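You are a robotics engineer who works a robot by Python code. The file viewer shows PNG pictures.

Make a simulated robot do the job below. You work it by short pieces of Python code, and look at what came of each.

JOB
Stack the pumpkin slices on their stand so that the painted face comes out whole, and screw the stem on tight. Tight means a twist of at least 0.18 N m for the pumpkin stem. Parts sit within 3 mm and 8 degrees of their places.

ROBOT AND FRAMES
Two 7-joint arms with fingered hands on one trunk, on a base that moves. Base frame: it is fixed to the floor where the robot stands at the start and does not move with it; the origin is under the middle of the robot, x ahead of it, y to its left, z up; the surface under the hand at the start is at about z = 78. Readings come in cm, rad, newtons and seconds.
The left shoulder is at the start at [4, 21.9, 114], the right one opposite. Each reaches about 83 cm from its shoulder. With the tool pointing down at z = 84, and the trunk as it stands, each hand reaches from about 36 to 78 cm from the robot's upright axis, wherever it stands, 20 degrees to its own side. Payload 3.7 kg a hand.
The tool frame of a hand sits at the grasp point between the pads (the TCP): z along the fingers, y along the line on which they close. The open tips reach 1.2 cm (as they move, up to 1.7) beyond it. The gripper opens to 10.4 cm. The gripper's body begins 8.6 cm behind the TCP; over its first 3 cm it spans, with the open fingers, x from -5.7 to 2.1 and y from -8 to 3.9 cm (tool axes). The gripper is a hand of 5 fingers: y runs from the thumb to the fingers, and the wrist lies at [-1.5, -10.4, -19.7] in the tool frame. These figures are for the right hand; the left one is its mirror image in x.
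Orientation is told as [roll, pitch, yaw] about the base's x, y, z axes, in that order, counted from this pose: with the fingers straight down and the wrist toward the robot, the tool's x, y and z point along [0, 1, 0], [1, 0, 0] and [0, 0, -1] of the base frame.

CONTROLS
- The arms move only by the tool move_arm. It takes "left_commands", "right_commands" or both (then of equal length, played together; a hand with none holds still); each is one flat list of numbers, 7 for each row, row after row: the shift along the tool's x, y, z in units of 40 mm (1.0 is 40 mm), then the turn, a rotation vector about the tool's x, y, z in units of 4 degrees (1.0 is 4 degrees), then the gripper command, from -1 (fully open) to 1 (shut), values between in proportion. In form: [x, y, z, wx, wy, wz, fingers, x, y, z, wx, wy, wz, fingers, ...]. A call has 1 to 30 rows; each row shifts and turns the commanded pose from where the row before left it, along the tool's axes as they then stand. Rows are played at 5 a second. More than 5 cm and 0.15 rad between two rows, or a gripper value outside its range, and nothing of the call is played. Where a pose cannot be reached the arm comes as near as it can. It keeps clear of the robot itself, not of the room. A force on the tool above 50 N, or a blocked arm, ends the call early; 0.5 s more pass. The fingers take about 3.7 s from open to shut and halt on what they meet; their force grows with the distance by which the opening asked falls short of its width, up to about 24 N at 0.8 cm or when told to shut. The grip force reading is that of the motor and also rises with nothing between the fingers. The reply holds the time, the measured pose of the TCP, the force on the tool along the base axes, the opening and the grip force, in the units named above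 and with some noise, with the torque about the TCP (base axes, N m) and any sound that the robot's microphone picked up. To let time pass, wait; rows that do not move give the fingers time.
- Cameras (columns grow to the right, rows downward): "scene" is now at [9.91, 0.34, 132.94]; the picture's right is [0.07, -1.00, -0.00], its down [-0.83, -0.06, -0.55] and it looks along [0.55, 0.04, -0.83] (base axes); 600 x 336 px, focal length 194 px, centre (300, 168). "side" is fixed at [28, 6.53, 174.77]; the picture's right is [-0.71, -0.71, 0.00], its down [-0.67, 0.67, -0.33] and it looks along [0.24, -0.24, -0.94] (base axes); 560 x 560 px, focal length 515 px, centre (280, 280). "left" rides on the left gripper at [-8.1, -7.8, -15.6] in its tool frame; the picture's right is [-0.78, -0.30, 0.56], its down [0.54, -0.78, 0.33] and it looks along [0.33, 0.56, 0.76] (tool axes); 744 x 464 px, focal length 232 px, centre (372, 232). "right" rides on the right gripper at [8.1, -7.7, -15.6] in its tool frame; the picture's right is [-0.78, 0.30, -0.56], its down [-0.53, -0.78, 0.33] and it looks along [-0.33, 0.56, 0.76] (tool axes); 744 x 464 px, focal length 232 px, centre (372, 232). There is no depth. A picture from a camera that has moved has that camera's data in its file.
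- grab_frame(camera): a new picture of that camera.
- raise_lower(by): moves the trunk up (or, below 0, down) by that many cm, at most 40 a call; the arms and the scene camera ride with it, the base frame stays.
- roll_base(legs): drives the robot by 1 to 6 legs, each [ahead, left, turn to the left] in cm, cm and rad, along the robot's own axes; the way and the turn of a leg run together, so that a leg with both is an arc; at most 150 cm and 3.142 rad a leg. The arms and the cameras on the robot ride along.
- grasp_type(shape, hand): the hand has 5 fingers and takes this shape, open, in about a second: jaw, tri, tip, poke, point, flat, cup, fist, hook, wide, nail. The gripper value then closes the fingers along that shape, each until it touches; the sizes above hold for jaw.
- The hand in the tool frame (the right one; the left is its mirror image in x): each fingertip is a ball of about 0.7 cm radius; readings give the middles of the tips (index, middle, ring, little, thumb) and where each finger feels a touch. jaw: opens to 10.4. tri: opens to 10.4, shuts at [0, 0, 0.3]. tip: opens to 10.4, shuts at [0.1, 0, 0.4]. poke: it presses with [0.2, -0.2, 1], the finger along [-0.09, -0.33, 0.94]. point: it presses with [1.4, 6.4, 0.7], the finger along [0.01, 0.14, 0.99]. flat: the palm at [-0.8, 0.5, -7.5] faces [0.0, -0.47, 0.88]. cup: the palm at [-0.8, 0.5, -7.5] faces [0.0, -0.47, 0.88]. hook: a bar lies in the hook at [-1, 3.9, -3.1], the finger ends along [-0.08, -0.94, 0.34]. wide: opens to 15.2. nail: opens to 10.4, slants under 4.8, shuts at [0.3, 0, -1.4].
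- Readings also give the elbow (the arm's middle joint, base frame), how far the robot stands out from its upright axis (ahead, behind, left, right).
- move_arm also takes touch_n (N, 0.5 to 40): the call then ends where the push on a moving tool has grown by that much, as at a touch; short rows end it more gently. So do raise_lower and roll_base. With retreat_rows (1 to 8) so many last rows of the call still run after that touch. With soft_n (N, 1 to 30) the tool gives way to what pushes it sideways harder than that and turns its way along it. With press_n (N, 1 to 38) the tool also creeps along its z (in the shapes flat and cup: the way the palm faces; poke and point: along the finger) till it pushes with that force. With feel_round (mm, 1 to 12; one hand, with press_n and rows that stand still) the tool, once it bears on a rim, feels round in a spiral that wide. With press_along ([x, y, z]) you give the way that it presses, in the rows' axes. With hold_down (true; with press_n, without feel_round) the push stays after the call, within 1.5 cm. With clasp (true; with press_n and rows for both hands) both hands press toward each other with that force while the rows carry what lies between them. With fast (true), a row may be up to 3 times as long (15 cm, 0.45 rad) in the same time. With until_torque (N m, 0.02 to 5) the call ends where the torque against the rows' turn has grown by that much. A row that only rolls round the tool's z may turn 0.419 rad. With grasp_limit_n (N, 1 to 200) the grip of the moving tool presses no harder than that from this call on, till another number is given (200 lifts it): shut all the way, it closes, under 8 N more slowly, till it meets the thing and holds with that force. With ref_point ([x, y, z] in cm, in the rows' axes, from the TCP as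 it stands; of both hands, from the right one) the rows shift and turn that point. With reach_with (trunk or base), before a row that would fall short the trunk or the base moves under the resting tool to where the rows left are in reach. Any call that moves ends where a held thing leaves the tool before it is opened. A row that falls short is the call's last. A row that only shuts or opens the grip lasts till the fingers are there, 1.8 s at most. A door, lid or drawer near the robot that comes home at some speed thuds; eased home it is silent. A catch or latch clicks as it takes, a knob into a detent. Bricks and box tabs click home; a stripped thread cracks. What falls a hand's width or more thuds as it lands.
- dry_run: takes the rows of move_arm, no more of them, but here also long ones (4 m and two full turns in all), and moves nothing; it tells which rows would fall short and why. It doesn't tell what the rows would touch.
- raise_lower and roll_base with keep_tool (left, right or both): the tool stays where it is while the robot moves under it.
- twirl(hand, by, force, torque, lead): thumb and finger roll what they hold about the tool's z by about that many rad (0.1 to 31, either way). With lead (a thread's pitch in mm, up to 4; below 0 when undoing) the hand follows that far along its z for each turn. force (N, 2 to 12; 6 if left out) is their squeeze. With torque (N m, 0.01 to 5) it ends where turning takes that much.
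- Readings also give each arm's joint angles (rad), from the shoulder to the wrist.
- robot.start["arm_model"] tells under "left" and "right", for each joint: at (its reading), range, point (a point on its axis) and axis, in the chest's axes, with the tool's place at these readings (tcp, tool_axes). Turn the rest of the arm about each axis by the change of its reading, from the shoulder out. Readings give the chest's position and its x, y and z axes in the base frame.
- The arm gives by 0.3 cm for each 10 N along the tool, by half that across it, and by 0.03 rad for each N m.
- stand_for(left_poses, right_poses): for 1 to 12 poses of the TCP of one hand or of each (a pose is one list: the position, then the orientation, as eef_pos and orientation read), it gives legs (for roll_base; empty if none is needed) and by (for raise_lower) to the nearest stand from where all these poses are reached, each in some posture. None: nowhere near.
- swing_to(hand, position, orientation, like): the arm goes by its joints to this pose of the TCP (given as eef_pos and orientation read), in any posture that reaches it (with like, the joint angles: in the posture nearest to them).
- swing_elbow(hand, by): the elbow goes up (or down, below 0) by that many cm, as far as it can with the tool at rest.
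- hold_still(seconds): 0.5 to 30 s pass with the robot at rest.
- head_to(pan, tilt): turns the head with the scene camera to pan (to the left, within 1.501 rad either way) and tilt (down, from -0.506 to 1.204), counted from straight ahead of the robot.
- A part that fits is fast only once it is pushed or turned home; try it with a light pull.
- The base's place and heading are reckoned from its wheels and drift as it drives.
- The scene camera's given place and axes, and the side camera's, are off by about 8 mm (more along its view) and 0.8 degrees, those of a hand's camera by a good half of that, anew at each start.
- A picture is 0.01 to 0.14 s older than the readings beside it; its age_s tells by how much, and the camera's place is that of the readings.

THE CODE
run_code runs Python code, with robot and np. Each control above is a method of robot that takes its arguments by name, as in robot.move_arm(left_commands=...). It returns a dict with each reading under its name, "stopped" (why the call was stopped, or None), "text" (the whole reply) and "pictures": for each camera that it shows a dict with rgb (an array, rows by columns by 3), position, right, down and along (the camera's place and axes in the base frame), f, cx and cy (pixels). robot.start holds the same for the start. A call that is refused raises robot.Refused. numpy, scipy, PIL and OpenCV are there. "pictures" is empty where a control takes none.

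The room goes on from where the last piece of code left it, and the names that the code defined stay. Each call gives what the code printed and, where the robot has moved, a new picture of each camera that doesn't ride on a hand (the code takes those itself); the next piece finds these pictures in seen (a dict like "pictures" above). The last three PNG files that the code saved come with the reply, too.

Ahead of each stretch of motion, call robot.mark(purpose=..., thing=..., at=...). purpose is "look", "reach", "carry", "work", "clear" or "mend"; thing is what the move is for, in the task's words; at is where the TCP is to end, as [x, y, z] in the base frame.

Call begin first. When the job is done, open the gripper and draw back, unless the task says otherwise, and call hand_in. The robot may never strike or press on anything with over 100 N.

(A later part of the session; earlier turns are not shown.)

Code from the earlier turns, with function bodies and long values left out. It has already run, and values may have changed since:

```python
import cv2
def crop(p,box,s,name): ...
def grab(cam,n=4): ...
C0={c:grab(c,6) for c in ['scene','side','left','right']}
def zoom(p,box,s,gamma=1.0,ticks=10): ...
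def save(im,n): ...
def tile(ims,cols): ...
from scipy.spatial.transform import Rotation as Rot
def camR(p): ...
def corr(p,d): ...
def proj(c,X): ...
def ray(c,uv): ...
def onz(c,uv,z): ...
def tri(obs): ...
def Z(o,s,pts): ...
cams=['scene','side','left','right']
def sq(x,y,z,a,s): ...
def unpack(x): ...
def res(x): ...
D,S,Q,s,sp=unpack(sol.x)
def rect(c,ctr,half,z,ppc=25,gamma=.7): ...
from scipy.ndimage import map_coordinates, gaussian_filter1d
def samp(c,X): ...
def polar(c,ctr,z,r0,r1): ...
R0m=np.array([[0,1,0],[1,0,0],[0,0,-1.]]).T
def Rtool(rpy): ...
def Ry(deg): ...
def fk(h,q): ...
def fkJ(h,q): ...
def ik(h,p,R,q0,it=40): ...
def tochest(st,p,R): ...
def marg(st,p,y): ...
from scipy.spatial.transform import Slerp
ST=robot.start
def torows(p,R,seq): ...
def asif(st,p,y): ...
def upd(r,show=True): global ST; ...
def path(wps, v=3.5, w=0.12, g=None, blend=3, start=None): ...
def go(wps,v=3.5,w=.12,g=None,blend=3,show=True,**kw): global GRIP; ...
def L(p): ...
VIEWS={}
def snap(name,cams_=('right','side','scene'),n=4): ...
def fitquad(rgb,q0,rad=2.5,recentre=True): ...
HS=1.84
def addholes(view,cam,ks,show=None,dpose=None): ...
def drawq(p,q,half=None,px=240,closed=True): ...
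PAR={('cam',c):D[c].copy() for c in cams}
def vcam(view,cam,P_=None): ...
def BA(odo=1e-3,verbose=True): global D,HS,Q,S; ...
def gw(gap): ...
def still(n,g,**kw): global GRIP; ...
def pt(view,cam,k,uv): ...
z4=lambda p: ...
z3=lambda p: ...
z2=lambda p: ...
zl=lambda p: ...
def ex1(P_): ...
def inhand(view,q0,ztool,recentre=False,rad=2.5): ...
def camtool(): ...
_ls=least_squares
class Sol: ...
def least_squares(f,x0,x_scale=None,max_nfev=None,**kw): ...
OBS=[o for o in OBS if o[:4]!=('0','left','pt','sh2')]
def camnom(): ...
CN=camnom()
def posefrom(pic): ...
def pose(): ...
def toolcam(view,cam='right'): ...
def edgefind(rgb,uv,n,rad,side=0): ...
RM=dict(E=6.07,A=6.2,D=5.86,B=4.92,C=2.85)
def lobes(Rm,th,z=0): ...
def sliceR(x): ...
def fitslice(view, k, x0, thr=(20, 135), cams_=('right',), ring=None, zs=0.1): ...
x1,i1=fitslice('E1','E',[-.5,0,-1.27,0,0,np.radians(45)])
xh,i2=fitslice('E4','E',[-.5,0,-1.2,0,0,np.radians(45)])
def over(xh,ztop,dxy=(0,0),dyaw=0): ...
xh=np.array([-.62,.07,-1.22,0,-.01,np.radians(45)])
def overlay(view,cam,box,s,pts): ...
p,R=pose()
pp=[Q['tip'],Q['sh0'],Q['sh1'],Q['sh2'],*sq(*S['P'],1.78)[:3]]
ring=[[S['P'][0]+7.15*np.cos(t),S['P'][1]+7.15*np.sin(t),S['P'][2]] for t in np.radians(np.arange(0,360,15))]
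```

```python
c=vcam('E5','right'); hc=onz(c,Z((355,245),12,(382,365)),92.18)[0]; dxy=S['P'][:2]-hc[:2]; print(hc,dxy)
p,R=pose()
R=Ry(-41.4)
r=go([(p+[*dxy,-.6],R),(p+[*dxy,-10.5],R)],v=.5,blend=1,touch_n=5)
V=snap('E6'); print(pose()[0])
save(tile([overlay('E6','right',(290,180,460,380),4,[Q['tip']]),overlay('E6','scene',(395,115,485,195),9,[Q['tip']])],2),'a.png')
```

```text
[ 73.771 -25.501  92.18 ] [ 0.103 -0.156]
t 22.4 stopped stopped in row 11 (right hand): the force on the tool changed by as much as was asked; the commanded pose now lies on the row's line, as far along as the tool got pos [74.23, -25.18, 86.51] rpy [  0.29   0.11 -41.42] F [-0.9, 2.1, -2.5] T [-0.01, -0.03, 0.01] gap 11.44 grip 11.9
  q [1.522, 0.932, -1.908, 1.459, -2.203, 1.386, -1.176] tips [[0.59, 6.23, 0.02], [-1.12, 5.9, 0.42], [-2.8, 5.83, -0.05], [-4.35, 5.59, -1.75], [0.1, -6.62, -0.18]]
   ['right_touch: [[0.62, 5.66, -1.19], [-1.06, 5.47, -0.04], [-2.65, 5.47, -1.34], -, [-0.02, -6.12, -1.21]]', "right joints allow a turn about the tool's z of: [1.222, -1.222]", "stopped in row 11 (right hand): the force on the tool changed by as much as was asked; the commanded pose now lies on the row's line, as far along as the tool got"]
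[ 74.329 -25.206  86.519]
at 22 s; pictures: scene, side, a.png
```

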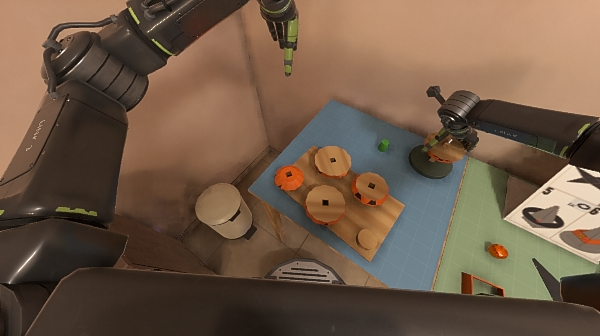

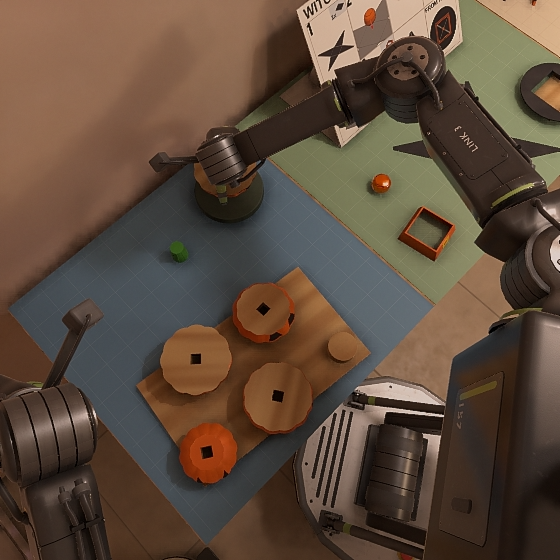

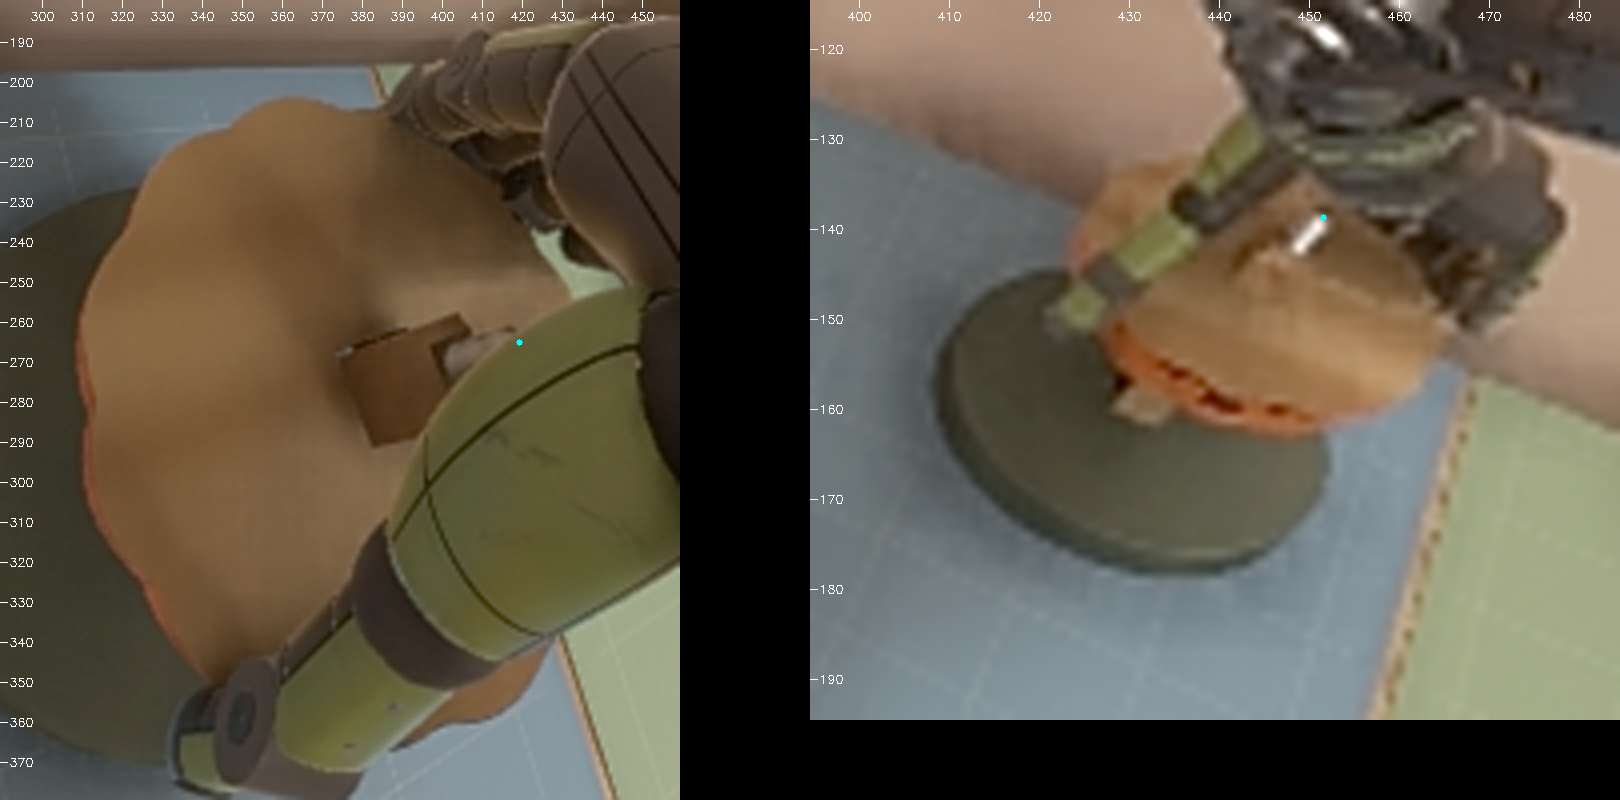

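```python
p,R=pose()
r=go([([p[0]-.02,p[1]+.05,84.05],R)],v=.45,blend=1,touch_n=7)
print(pose()[0]); V=snap('E7')
if not r['stopped']:
    robot.mark(purpose='clear',thing='bottom pumpkin slice',at=L([p[0],p[1],94]))
    rows=[]
    for gp in (11.2,11.5,11.8,12.1,12.5,13,13.6): rows+=[0,0,0,0,0,0,gw(gp)]
    GRIP=gw(13.6); upd(robot.move_arm(right_commands=rows))
V=snap('E8')
save(tile([overlay('E8','right',(270,180,460,390),4,[Q['tip']]),overlay('E8','scene',(395,115,485,195),9,[Q['tip']])],2),'a.png')
```

```text
t 24.0 stopped None pos [74.33, -25.21, 84.36] rpy [  0.29   0.17 -41.48] F [-1.2, -0.3, -1.3] T [0.0, 0.0, 0.01] gap 11.41 grip 12.2
  q [1.475, 0.908, -1.915, 1.424, -2.22, 1.347, -1.15] tips [[0.59, 6.43, 0.0], [-1.12, 5.9, 0.42], [-2.7, 5.83, 0.05], [-4.35, 5.59, -1.75], [0.0, -6.65, -0.22]]
   ['right_touch: [[0.68, 5.72, -1.21], [-0.97, 5.45, -0.02], [-2.6, 5.49, -1.32], -, [0.0, -6.05, -1.32]]', "right joints allow a turn about the tool's z of: [1.222, -1.222]"]
[ 74.32  -25.109  84.19 ]
t 26.2 stopped None pos [74.34, -25.21, 84.33] rpy [  0.29   0.17 -41.48] F [-0.6, 0.3, -0.7] T [-0.01, 0.01, -0.01] gap 13.43 grip 0.1
  q [1.475, 0.908, -1.915, 1.422, -2.22, 1.347, -1.15] tips [[0.71, 7.33, -0.76], [-1.15, 7.54, -0.63], [-2.8, 7.49, -0.95], [-4.24, 6.94, -2.75], [0.02, -7.52, -0.76]]
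   ['left_mean force: [-0.14, 0.11, 0.06]', 'right_mean force: [0.07, -0.06, -0.35]', "right joints allow a turn about the tool's z of: [1.222, -1.222]"]
at 26 s; pictures: scene, side, a.png
```

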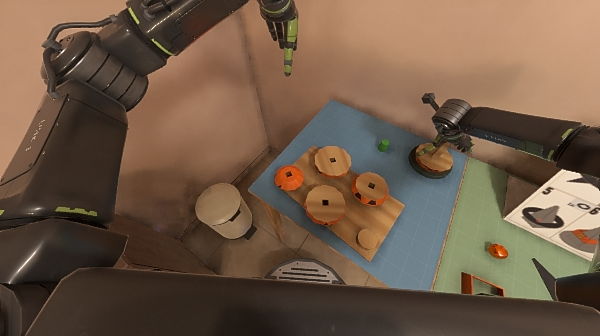

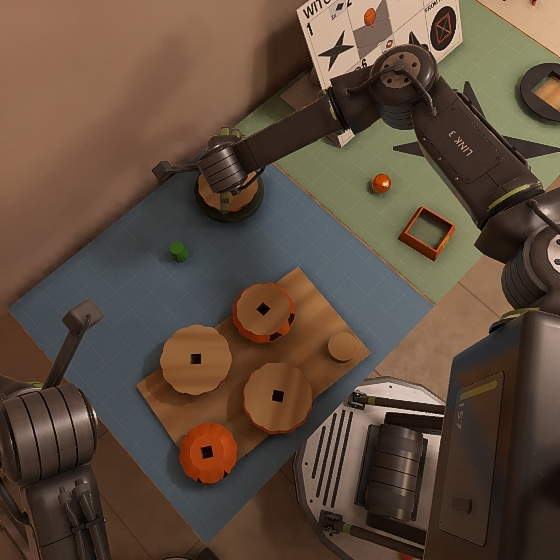

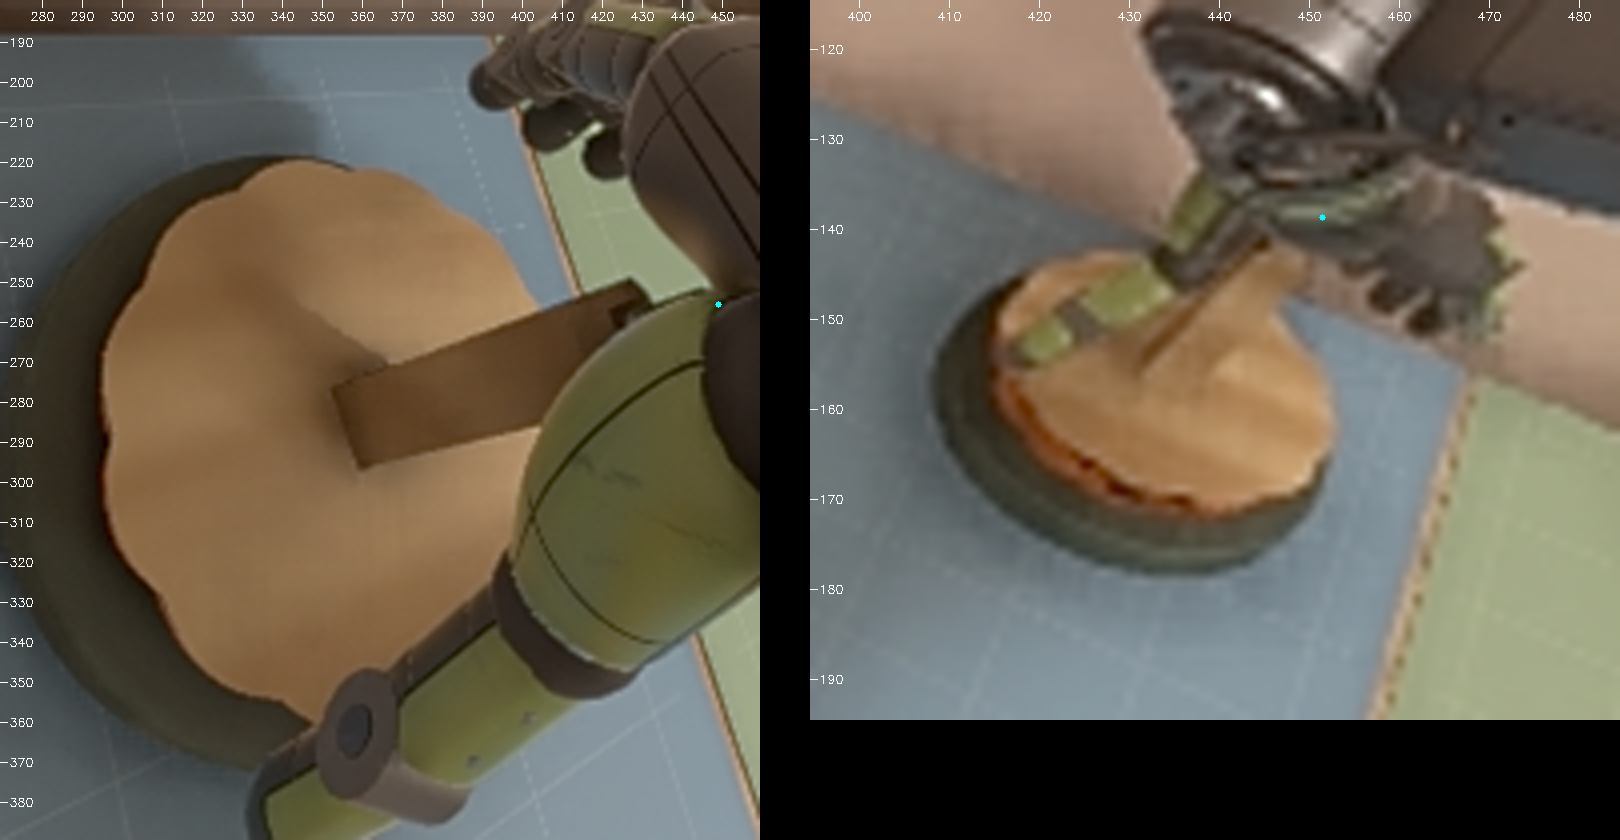

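```python
def fitworld(view,cam,Rm,x0,thr,fixxy=None):
    c=vcam(view,cam); x=np.array(x0,float); th=np.radians(np.arange(*thr,1.5))-x[3]; A_,B_=lobes(Rm,th),lobes(Rm,th+1e-3)
    f=lambda x,M:proj(c,M@Rot.from_euler('z',x[3]).as_matrix().T+x[:3])
    for rad in (6,4,3,2,2):
        uv=f(x,A_); t=f(x,B_)-uv; t/=np.linalg.norm(t,axis=1)[:,None]; n=np.c_[t[:,1],-t[:,0]]
        o,g=edgefind(c['rgb'],uv,n,rad); tgt=uv+o[:,None]*n; w=np.clip(g/15,0,1)
        x=_ls(lambda y:np.r_[w*((f(y,A_)-tgt)*n).sum(1)/.5,(y[:2]-x0[:2])/(fixxy or 5)],x,loss='cauchy').x
    print(view,cam,x[:3],np.degrees(x[3]).round(1)); return x
fitworld('E8','right',6.07,np.r_[S['P'][:2],82,S['P'][3]],(-75,150));xe=fitworld('E8','right',6.07,np.r_[S['P'][:2],82,S['P'][3]],(-75,150),.001)
assert abs(xe[2]-82)<.4
yA=np.degrees(S['A'][3])+15
gA=np.r_[S['A'][:2],82.6]+Ry(yA)@[0.4,0,0]
p,R=pose()
wps=[([p[0],p[1],94],R),([*gA[:2],89.5],Ry(yA)),([*gA[:2],86],Ry(yA))]
print(robot.dry_run(right_commands=torows(p,R,path(wps)))['text'])
robot.mark(purpose='reach',thing='mouth pumpkin slice',at=L(gA))
r=go(wps,v=3,g=-1,blend=2)
V=snap('A0',cams)
save(zoom(V['right'],(0,0,744,464),2,.7,50),'a.png')
sh=[];addholes('A0','right','A',sh)
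print(onz(vcam('A0','right'),OBS[-1][5],S['A'][2]).mean(0),S['A'],pose()[0],gA)
```

```text
E8 right [ 73.806 -25.602  81.889] 3.7
E8 right [ 73.807 -25.603  81.888] 3.7
every row is in reach
right fingertips at the last pose, as now bent (base frame): [[58.3, 0.7, 86.8], [57.5, -1.0, 86.7], [56.7, -2.5, 87.1], [55.5, -3.5, 88.9], [44.7, 6.9, 86.9]]
t 30.9 stopped None pos [51.31, 3.5, 86.03] rpy [  0.06   0.11 -27.39] F [-0.1, 0.4, -0.6] T [0.04, 0.0, 0.0] gap 15.14 grip 0.2
  q [1.487, 0.195, -1.897, 1.59, -2.079, 1.733, -0.675] tips [[0.58, 8.19, -1.55], [-1.07, 8.31, -1.27], [-2.84, 8.25, -1.71], [-4.57, 7.62, -3.6], [-0.05, -8.3, -1.52]]
   ["right joints allow a turn about the tool's z of: [4.189, -1.92]"]
A0 right A [-0.9 -0.4] | 
[51.274  3.262 83.607] [51.242  3.173 83.607 -0.737] [51.241  3.57  85.98 ] [51.425  3.528 82.6  ]
at 31 s; pictures: scene, side, a.png
```

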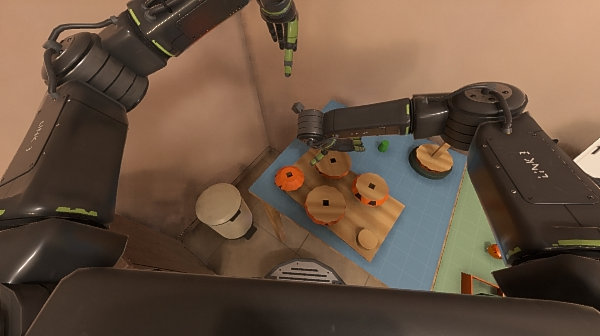

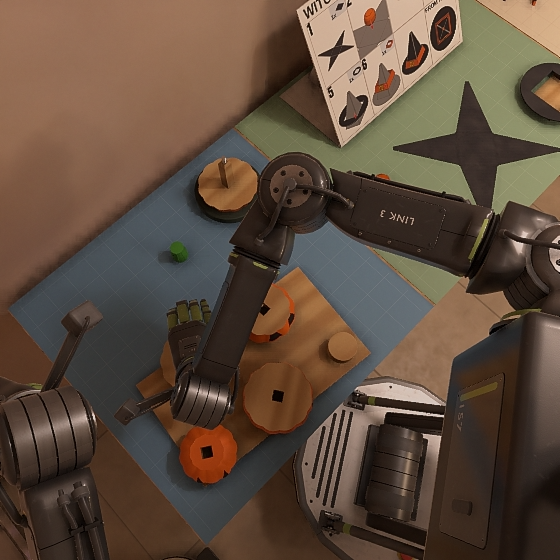

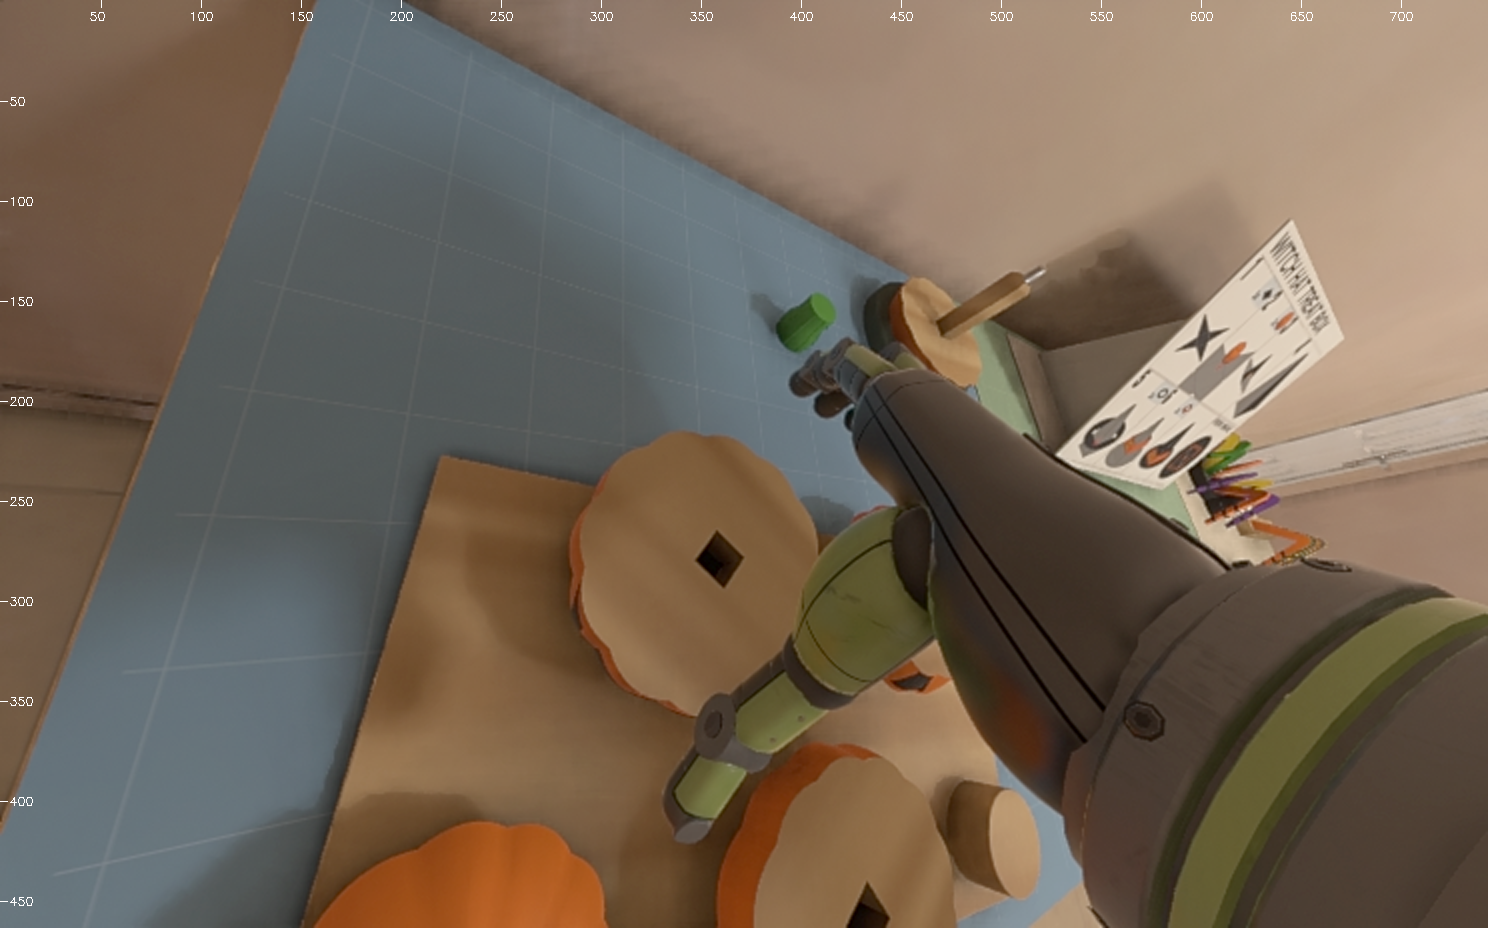

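```python
r=go([(gA+[.02,.05,0],Ry(yA))],v=1.3,g=gw(14.0),blend=2)
assert not r['stopped'] and np.linalg.norm(r['right_contact_force'])<3
r=still(3,1,grasp_limit_n=12)
V=snap('A1',['right'])
p,R=pose(); xa1,i1=fitslice('A1','A',[-.4,0,p[2]-S['A'][2],0,0,np.radians(-15)],thr=(15,75))
save(i1,'a.png')
if r['right_grasp_force']>8 and 11.3<r['right_finger_gap']<13 and np.abs(xa1[3:5]).max()<.08:
    xh=xa1.copy(); xh[3:5]=0
    robot.mark(purpose='carry',thing='mouth pumpkin slice',at=L([*over(xh,85)[0][:2],84.1]))
    pt_,Rt_=over(xh,94.5)
    mid=p+(pt_-p)*.55; mid[2]=94.2
    r=go([(p+[0,0,4],R),(mid,Slerp([0,1],Rot.from_matrix([R,Rt_]))(.6).as_matrix()),(pt_,Rt_)],v=2.3,w=.08)
    V=snap('A2')
    xh,i2=fitslice('A2','A',xa1,thr=(15,75))
    save(tile([i1,i2,overlay('A2','scene',(405,105,490,185),7,[Q['tip']])],3),'a.png'); print(pose()[0],pt_)
```

```text
t 32.2 stopped None pos [51.52, 3.63, 82.63] rpy [ -0.17   0.11 -26.93] F [-0.1, 0.0, -0.9] T [0.0, -0.01, 0.0] gap 13.93 grip 0.0
  q [1.431, 0.178, -1.936, 1.529, -2.124, 1.674, -0.679] tips [[0.6, 7.63, -0.78], [-1.09, 7.58, -0.85], [-2.8, 7.87, -1.19], [-4.28, 7.09, -2.98], [0.05, -7.77, -0.88]]
   ["right joints allow a turn about the tool's z of: [4.189, -1.92]"]
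t 34.3 stopped None pos [51.5, 3.53, 82.88] rpy [ -0.29   0.11 -26.81] F [-0.1, 0.2, 2.5] T [0.04, 0.07, -0.01] gap 11.67 grip 11.8
  q [1.435, 0.178, -1.936, 1.529, -2.121, 1.676, -0.684] tips [[0.59, 6.63, -0.23], [-1.2, 6.49, 0.17], [-2.8, 6.14, -0.07], [-4.29, 5.68, -1.9], [0.06, -6.52, -0.19]]
   ['left_mean force: [0.15, -0.17, -0.06]', 'right_mean force: [-0.57, -0.03, 1.4]', 'right_touch: [[0.57, 5.97, -0.91], [-1.06, 5.92, 0.13], [-2.6, 5.79, -0.18], -, [0.12, -5.97, -0.7]]', "right joints allow a turn about the tool's z of: [4.189, -1.92]"]
A1 A pos [-0.461  0.085 -0.802] tilt,yaw deg [ -0.8  -1.5 -17.5] sd [0.027 0.03  0.048] [0.5 0.9 0.6]
t 39.1 stopped None pos [73.64, -25.39, 93.5] rpy [-0.11 -0.11 20.45] F [0.4, 0.3, -1.2] T [-0.01, 0.0, 0.02] gap 11.61 grip 12.0
  q [1.772, 1.26, -2.009, 1.651, -1.979, 0.798, -2.37] tips [[0.53, 6.58, -0.05], [-1.09, 6.45, 0.13], [-2.78, 6.03, -0.07], [-4.29, 5.68, -1.9], [0.12, -6.63, -0.17]]
   ['right_touch: [[0.65, 5.88, -0.81], [-1.03, 5.9, 0.07], [-2.53, 5.63, -0.18], -, [0.09, -6.12, -0.7]]', "right joints allow a turn about the tool's z of: [2.618, -0.175]"]
A2 A pos [-0.442 -0.039 -0.778] tilt,yaw deg [ -1.4  -2.6 -17.3] sd [0.027 0.032 0.05 ] [0.6 1.  0.6]
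[ 73.69  -25.454  93.486] [ 73.628 -25.258  93.698]
at 39 s; pictures: scene, side
```

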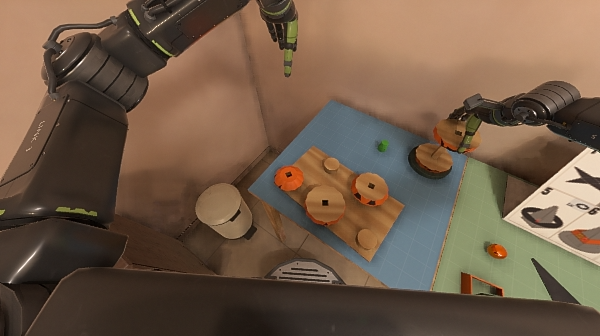

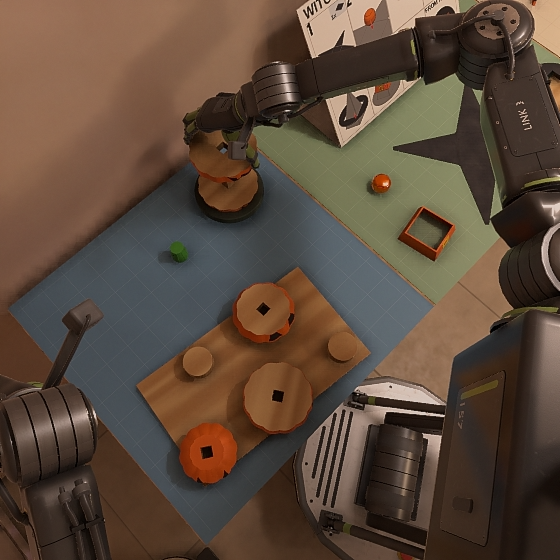

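```python
print('card top left',tri([(vcam('E4','right'),np.array((1098,215))/2),(vcam('E3','right'),np.array((1308,346))/2),(vcam('A0','right'),np.array((1292,219))/2),(vcam('0','side'),np.array((592,22))/2)]))
print('card top right',tri([(vcam('E4','right'),np.array((1210,301))/2),(vcam('E3','right'),np.array((1436,562))/2),(vcam('E2','right'),np.array((1198,161))/2)]))
print(ST['right_elbow'],ST['chest position'])
p,R=pose()
def model(xh,k,p,R): return (np.r_[lobes(RM[k],np.radians(np.arange(0,360,15.))),sq(0,0,0,0,HS)]@sliceR(xh).T+xh[:3])@R.T+p
x0_=xh.copy();x0_[3:5]=0
save(tile([i1,i2,overlay('A2','scene',(405,105,490,185),8,model(x0_,'A',p,R)),overlay('A2','side',(180,105,270,205),7.5,model(x0_,'A',p,R))],2),'b.png')
```

```text
card top left [ 79.659 -50.336 104.559]
card top right [ 79.073 -91.75  104.715]
[44.77, -51.48, 120.66] [5.99, -14.59, 119.08]
at 39 s; pictures: b.png
```

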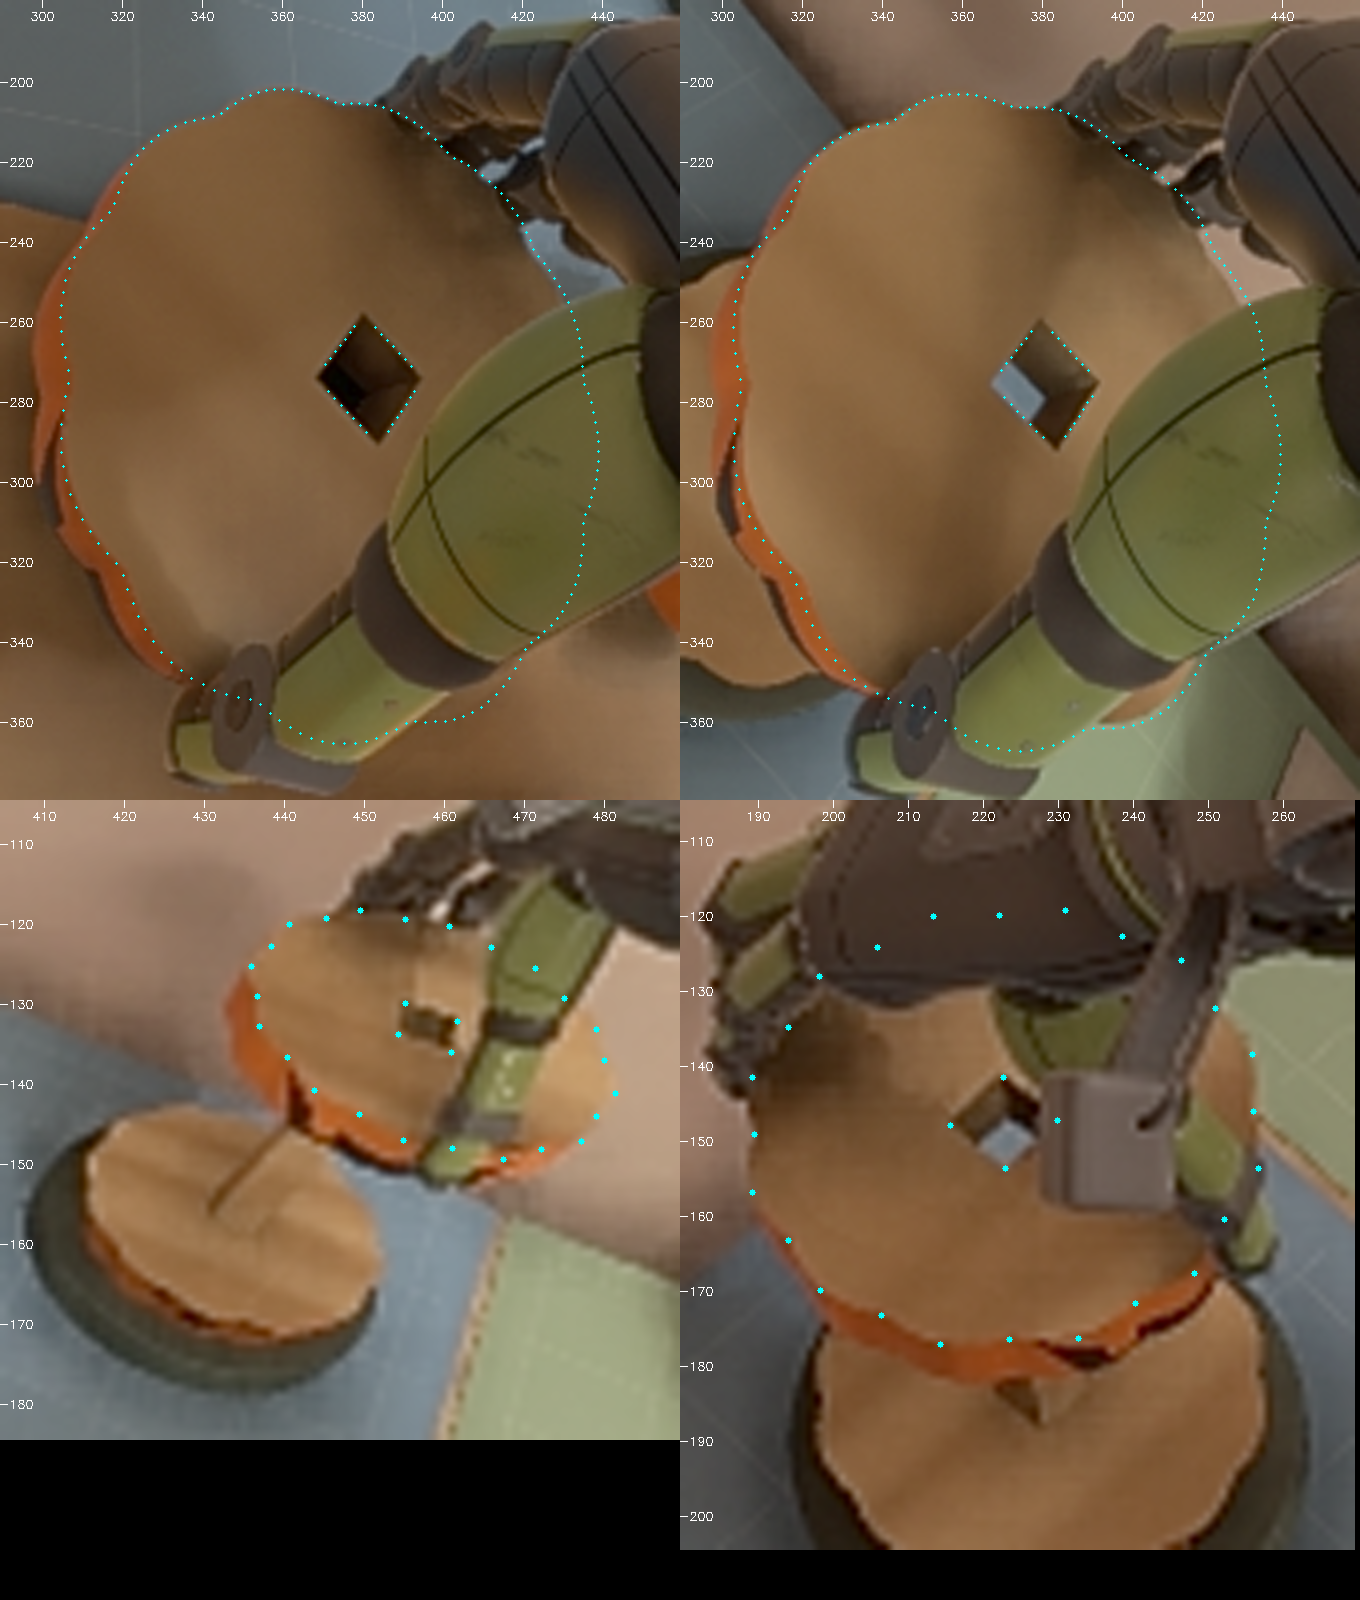

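```python
def standshift(view):
    a=C0['side']['rgb'][205:228,200:256].astype(np.float32).mean(2); b=VIEWS[view]['side']['rgb'][205:228,200:256].astype(np.float32).mean(2)
    c=vcam(view,'side'); out=[]
    for cc in (vcam('0','side'),c):
        t=np.radians(np.arange(80,210,4.)); X=np.c_[S['P'][0]+7.15*np.cos(t),S['P'][1]+7.15*np.sin(t),np.full(len(t),78.3)]
        uv=proj(cc,X); n=uv-proj(cc,[*S['P'][:2],78.3]); n/=np.linalg.norm(n,axis=1)[:,None]; out.append(edgefind(cc['rgb'],uv,n,2.5)[0])
    d=np.linalg.lstsq(n,out[1]-out[0],rcond=None)[0]; return (onz(c,uv[10]+d,78.3)-onz(c,uv[10],78.3))[0,:2]
print('stand shift',standshift('A2'))
S['P'][:2]=[73.85,-25.62]
xh[3:5]=xh[3:5]-xa1[3:5]
pa,Ra=over(xh,93.5); pb=np.r_[pa[:2],84.05]
r=go([(pa,Ra),(pb,Ra)],v=.5,blend=1,touch_n=9)
print(pose()[0],pb); V=snap('A3')
def release(g0,g1):
    global GRIP; rows=[]
    for gp in np.linspace(g0,g1,5): rows+=[0,0,0,0,0,0,gw(gp)]
    GRIP=gw(g1); return upd(robot.move_arm(right_commands=rows))
if not r['stopped']:
    robot.mark(purpose='clear',thing='mouth pumpkin slice',at=L([pb[0],pb[1],94]))
    release(11.6,13.8)
V=snap('A4')
save(tile([overlay('A4','right',(270,180,460,390),4,[Q['tip']]),overlay('A4','scene',(395,115,485,195),8,[Q['tip']])],2),'a.png')
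```

```text
stand shift [0.004 0.079]
t 43.3 stopped None pos [73.7, -25.19, 84.28] rpy [ 1.03  0.4  21.43] F [0.7, 3.4, -0.3] T [-0.01, 0.01, -0.02] gap 11.71 grip 12.3
  q [1.595, 1.173, -2.098, 1.534, -2.098, 0.552, -2.231] tips [[0.73, 6.48, -0.09], [-0.97, 6.41, 0.05], [-2.73, 6.13, -0.11], [-4.29, 5.68, -1.9], [0.12, -6.63, -0.17]]
   ['right_touch: [[0.58, 6.0, -0.83], [-1.0, 5.97, 0.15], [-2.52, 5.71, -0.05], -, [0.06, -6.08, -0.69]]', "right joints allow a turn about the tool's z of: [2.269, -0.175]"]
[ 73.752 -25.359  84.184] [ 73.716 -25.182  84.05 ]
t 46.8 stopped None pos [73.51, -25.25, 84.33] rpy [ 1.03  0.4  21.43] F [-0.2, -0.1, -0.4] T [-0.01, -0.02, 0.03] gap 13.72 grip 0.1
  q [1.595, 1.175, -2.098, 1.538, -2.101, 0.553, -2.227] tips [[0.65, 7.41, -0.78], [-1.13, 7.53, -0.72], [-2.65, 7.75, -1.04], [-4.41, 7.27, -3.21], [0.03, -7.69, -0.82]]
   ['left_mean force: [0.07, -0.04, 0.08]', 'right_mean force: [0.17, 0.62, -0.12]', "right joints allow a turn about the tool's z of: [2.269, -0.175]"]
at 47 s; pictures: scene, side, a.png
```

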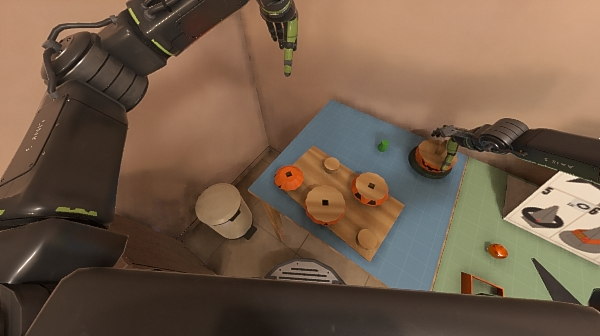

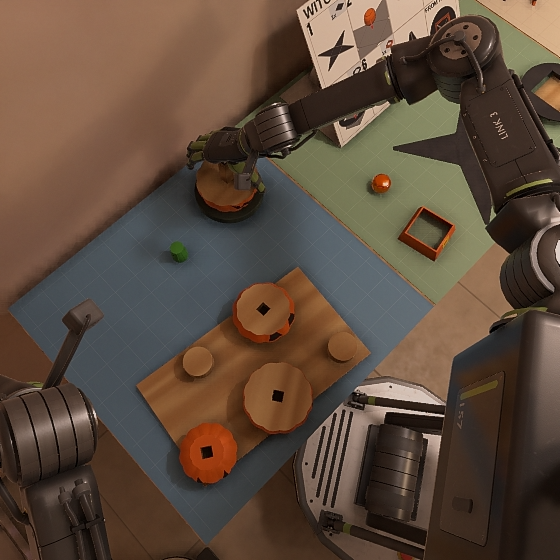

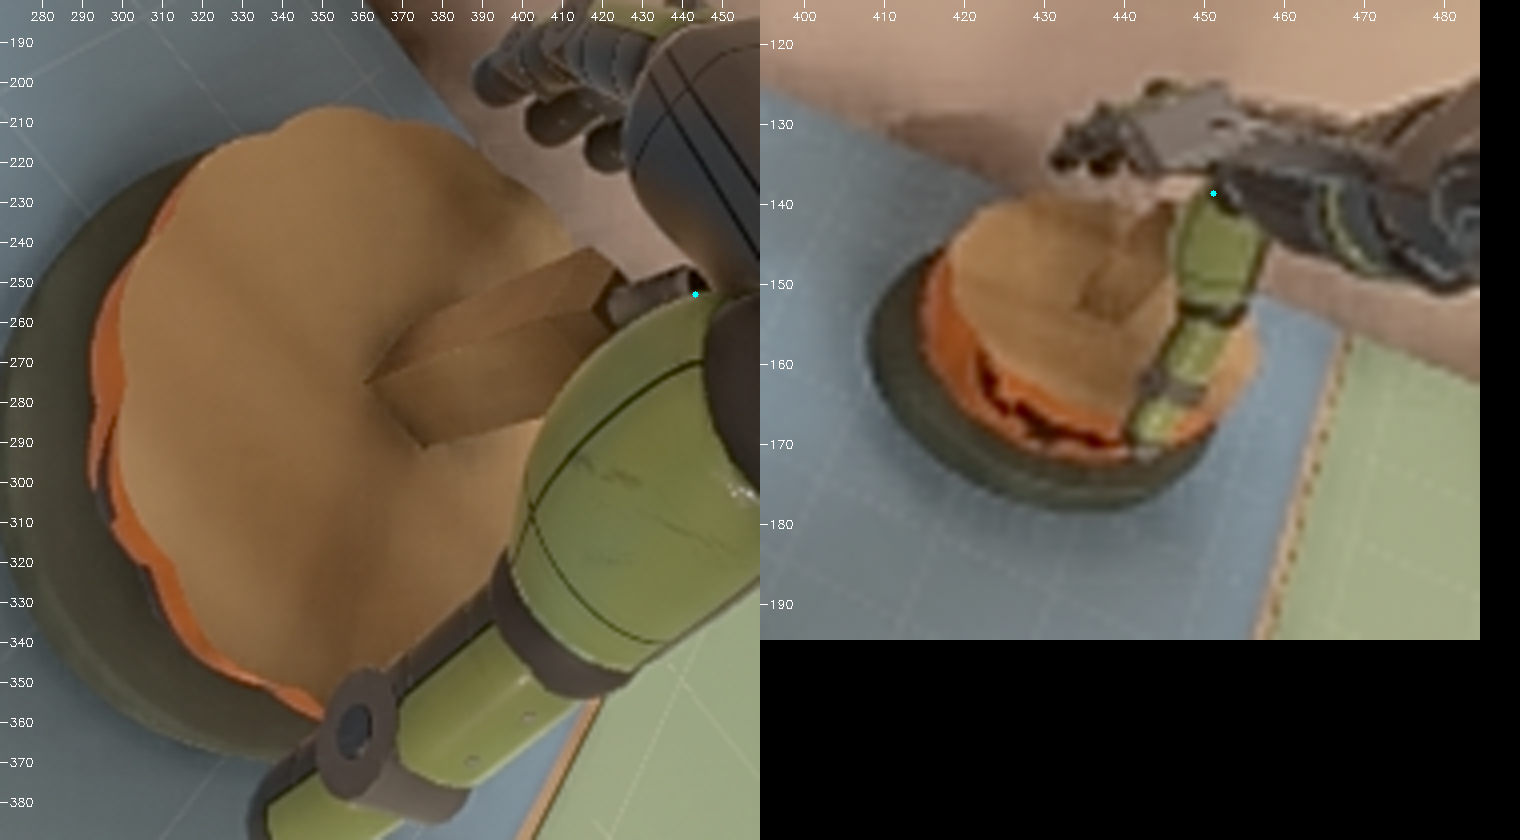

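```python
xe=fitworld('A4','right',6.2,np.r_[S['P'][:2],83.9,S['P'][3]],(-15,195)); print(standshift('A4'))
assert abs(xe[2]-83.9)<.35
yD=np.degrees(S['D'][3])-15
gD=np.r_[S['D'][:2],82.25]+Ry(yD)@[0.4,0,0]
p,R=pose()
wps=[([p[0],p[1],94],R),([*gD[:2],89],Ry(yD)),([*gD[:2],85.5],Ry(yD))]
d=robot.dry_run(right_commands=torows(p,R,path(wps+[(gD,Ry(yD))])))['text'];print(d); assert 'every row' in d
robot.mark(purpose='reach',thing='nose pumpkin slice',at=L(gD))
r=go(wps,v=3,g=-1,blend=2)
V=snap('D0',cams)
addholes('D0','right','D')
hc=onz(vcam('D0','right'),OBS[-1][5],S['D'][2]).mean(0); print(hc,S['D'],pose()[0],gD)
assert np.linalg.norm(hc-S['D'][:3])<.35 and not r['stopped']
r=go([(gD+(hc-S['D'][:3])*.5,Ry(yD))],v=1.3,g=gw(14.0),blend=2)
assert not r['stopped'] and np.linalg.norm(r['right_contact_force'])<3
r=still(2,1,grasp_limit_n=12)
snap('D1',['right'])
p,R=pose(); xd1,i1=fitslice('D1','D',[-.4,0,p[2]-S['D'][2],0,0,np.radians(15)],thr=(15,160))
save(tile([i1,zoom(V['scene'],(395,115,485,195),8,.7)],2),'a.png')
```

```text
A4 right [ 73.345 -25.56   84.591] 3.9
[0.059 0.135]
Traceback (most recent call last):
  File "code31", line 3, in <module>
    assert abs(xe[2]-83.9)<.35
           ^^^^^^^^^^^^^^^^^^^
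AssertionError
at 47 s; pictures: none, as the robot has not moved
```

```python
xe=fitworld('A4','right',6.2,np.r_[S['P'][:2],83.9,S['P'][3]],(-15,88),.05)
c=vcam('A4','right')
print(onz(c,[[361,275.8],[376.8,292]],83.9),sq(*S['P'][:2],83.9,S['P'][3],1.82)[1:3])
def wl(Rm,z): return lobes(Rm,np.radians(np.arange(0,360,7.5)))@Rot.from_euler('z',S['P'][3]).as_matrix().T+[*S['P'][:2],z]
save(tile([overlay('A4','right',(270,180,460,390),4,wl(6.2,83.9)),overlay('A4','scene',(395,115,485,195),8,wl(6.2,83.9)[::2])],2),'a.png')
```

```text
A4 right [ 73.848 -25.558  84.056] 3.7
[[ 72.983 -24.731  83.9  ]
 [ 73.151 -26.624  83.9  ]] [[ 72.884 -24.77   83.9  ]
 [ 73.    -26.586  83.9  ]]
at 47 s; pictures: a.png
```

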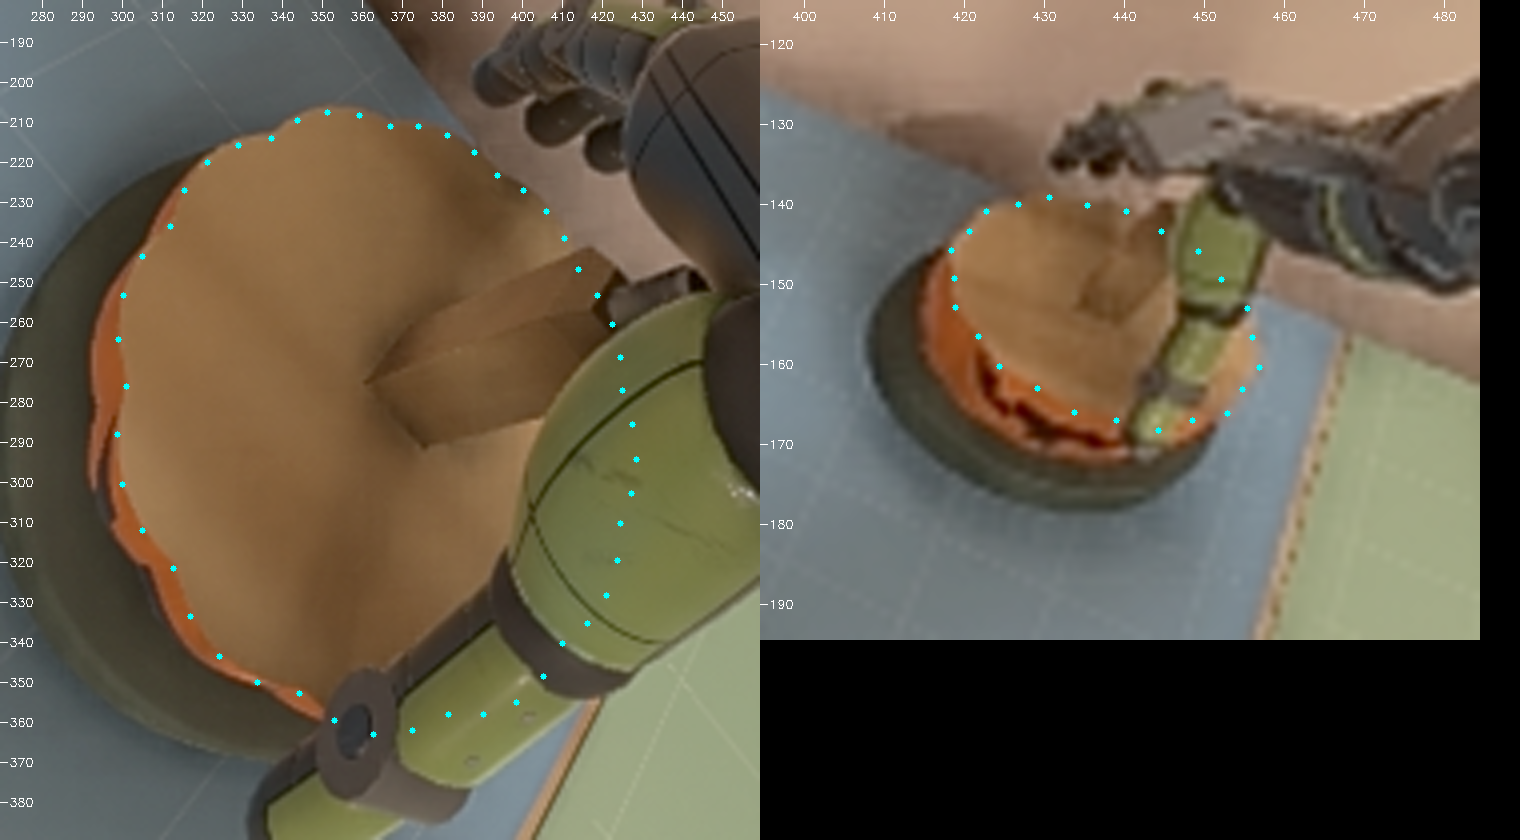

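```python
S['P'][:2]=[73.87,-25.56]
yD=np.degrees(S['D'][3])-15
gD=np.r_[S['D'][:2],82.25]+Ry(yD)@[0.4,0,0]
p,R=pose()
wps=[([p[0],p[1],94],R),([*gD[:2],89],Ry(yD)),([*gD[:2],85.5],Ry(yD))]
d=robot.dry_run(right_commands=torows(p,R,path(wps+[(gD,Ry(yD))])))['text'];print(d); assert 'every row' in d
robot.mark(purpose='reach',thing='nose pumpkin slice',at=L(gD))
r=go(wps,v=3,g=-1,blend=2)
V=snap('D0',cams)
addholes('D0','right','D')
hc=onz(vcam('D0','right'),OBS[-1][5],S['D'][2]).mean(0); print(hc,S['D'],pose()[0],gD)
assert np.linalg.norm(hc-S['D'][:3])<.35 and not r['stopped']
r=go([(gD+(hc-S['D'][:3])*.5,Ry(yD))],v=1.3,g=gw(14.0),blend=2)
assert not r['stopped'] and np.linalg.norm(r['right_contact_force'])<3
r=still(2,1,grasp_limit_n=12)
snap('D1',['right'])
p,R=pose(); xd1,i1=fitslice('D1','D',[-.4,0,p[2]-S['D'][2],0,0,np.radians(15)],thr=(15,60))
save(tile([i1,zoom(V['scene'],(395,115,485,195),8,.7)],2),'a.png')
```

```text
every row is in reach
right fingertips at the last pose, as now bent (base frame): [[43.1, 1.0, 83.0], [43.8, -0.7, 82.9], [44.4, -2.2, 83.3], [44.5, -3.9, 85.4], [28.9, -4.5, 83.0]]
t 51.4 stopped None pos [36.18, -1.97, 85.51] rpy [ 0.06  0.17 18.33] F [-0.3, 0.3, -0.7] T [0.02, 0.0, 0.03] gap 15.18 grip 0.1
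  q [1.471, 0.264, -2.051, 2.293, -2.454, 1.726, -0.782] tips [[0.58, 8.19, -1.48], [-1.15, 8.23, -1.22], [-2.71, 8.36, -1.69], [-4.59, 7.65, -3.8], [0.03, -8.38, -1.48]]
   ["right joints allow a turn about the tool's z of: [5.236, -1.571]"]
D0 right D [ 0.3 -3.1] | 
[36.628 -2.37  83.606] [36.399 -2.522 83.606  0.581] [36.314 -2.05  85.513] [36.273 -2.142 82.25 ]
t 53.3 stopped None pos [36.2, -2.08, 82.26] rpy [-0.11  0.29 18.05] F [-0.9, 0.2, -0.5] T [0.0, 0.0, 0.01] gap 14.05 grip 0.0
  q [1.41, 0.25, -2.119, 2.231, -2.536, 1.689, -0.763] tips [[0.63, 7.68, -0.86], [-1.08, 7.69, -0.86], [-2.68, 7.79, -1.18], [-4.37, 7.37, -3.3], [-0.04, -7.83, -1.02]]
   ["right joints allow a turn about the tool's z of: [4.712, -1.745]"]
t 55.1 stopped None pos [36.13, -2.2, 82.28] rpy [ 0.06  0.23 18.22] F [-0.8, -2.3, 4.7] T [-0.04, 0.11, 0.04] gap 11.22 grip 11.7
  q [1.412, 0.253, -2.115, 2.234, -2.531, 1.688, -0.764] tips [[0.59, 6.36, 0.0], [-1.07, 6.34, 0.09], [-2.63, 5.88, 0.06], [-4.51, 5.61, -1.79], [0.02, -6.59, -0.03]]
   ['left_mean force: [0.33, -0.14, -0.03]', 'right_mean force: [-0.06, -0.12, 1.32]', 'right_touch: [[0.76, 5.55, -1.31], [-1.0, 5.82, 0.17], [-2.64, 5.44, 0.07], -, [0.07, -6.03, -0.44]]', "right joints allow a turn about the tool's z of: [4.712, -1.745]"]
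D1 D pos [-0.258 -0.093 -1.258] tilt,yaw deg [-0.5 -0.8 14.4] sd [0.047 0.044 0.079] [1.  1.1 1.2]
at 55 s; pictures: scene, side, a.png
```

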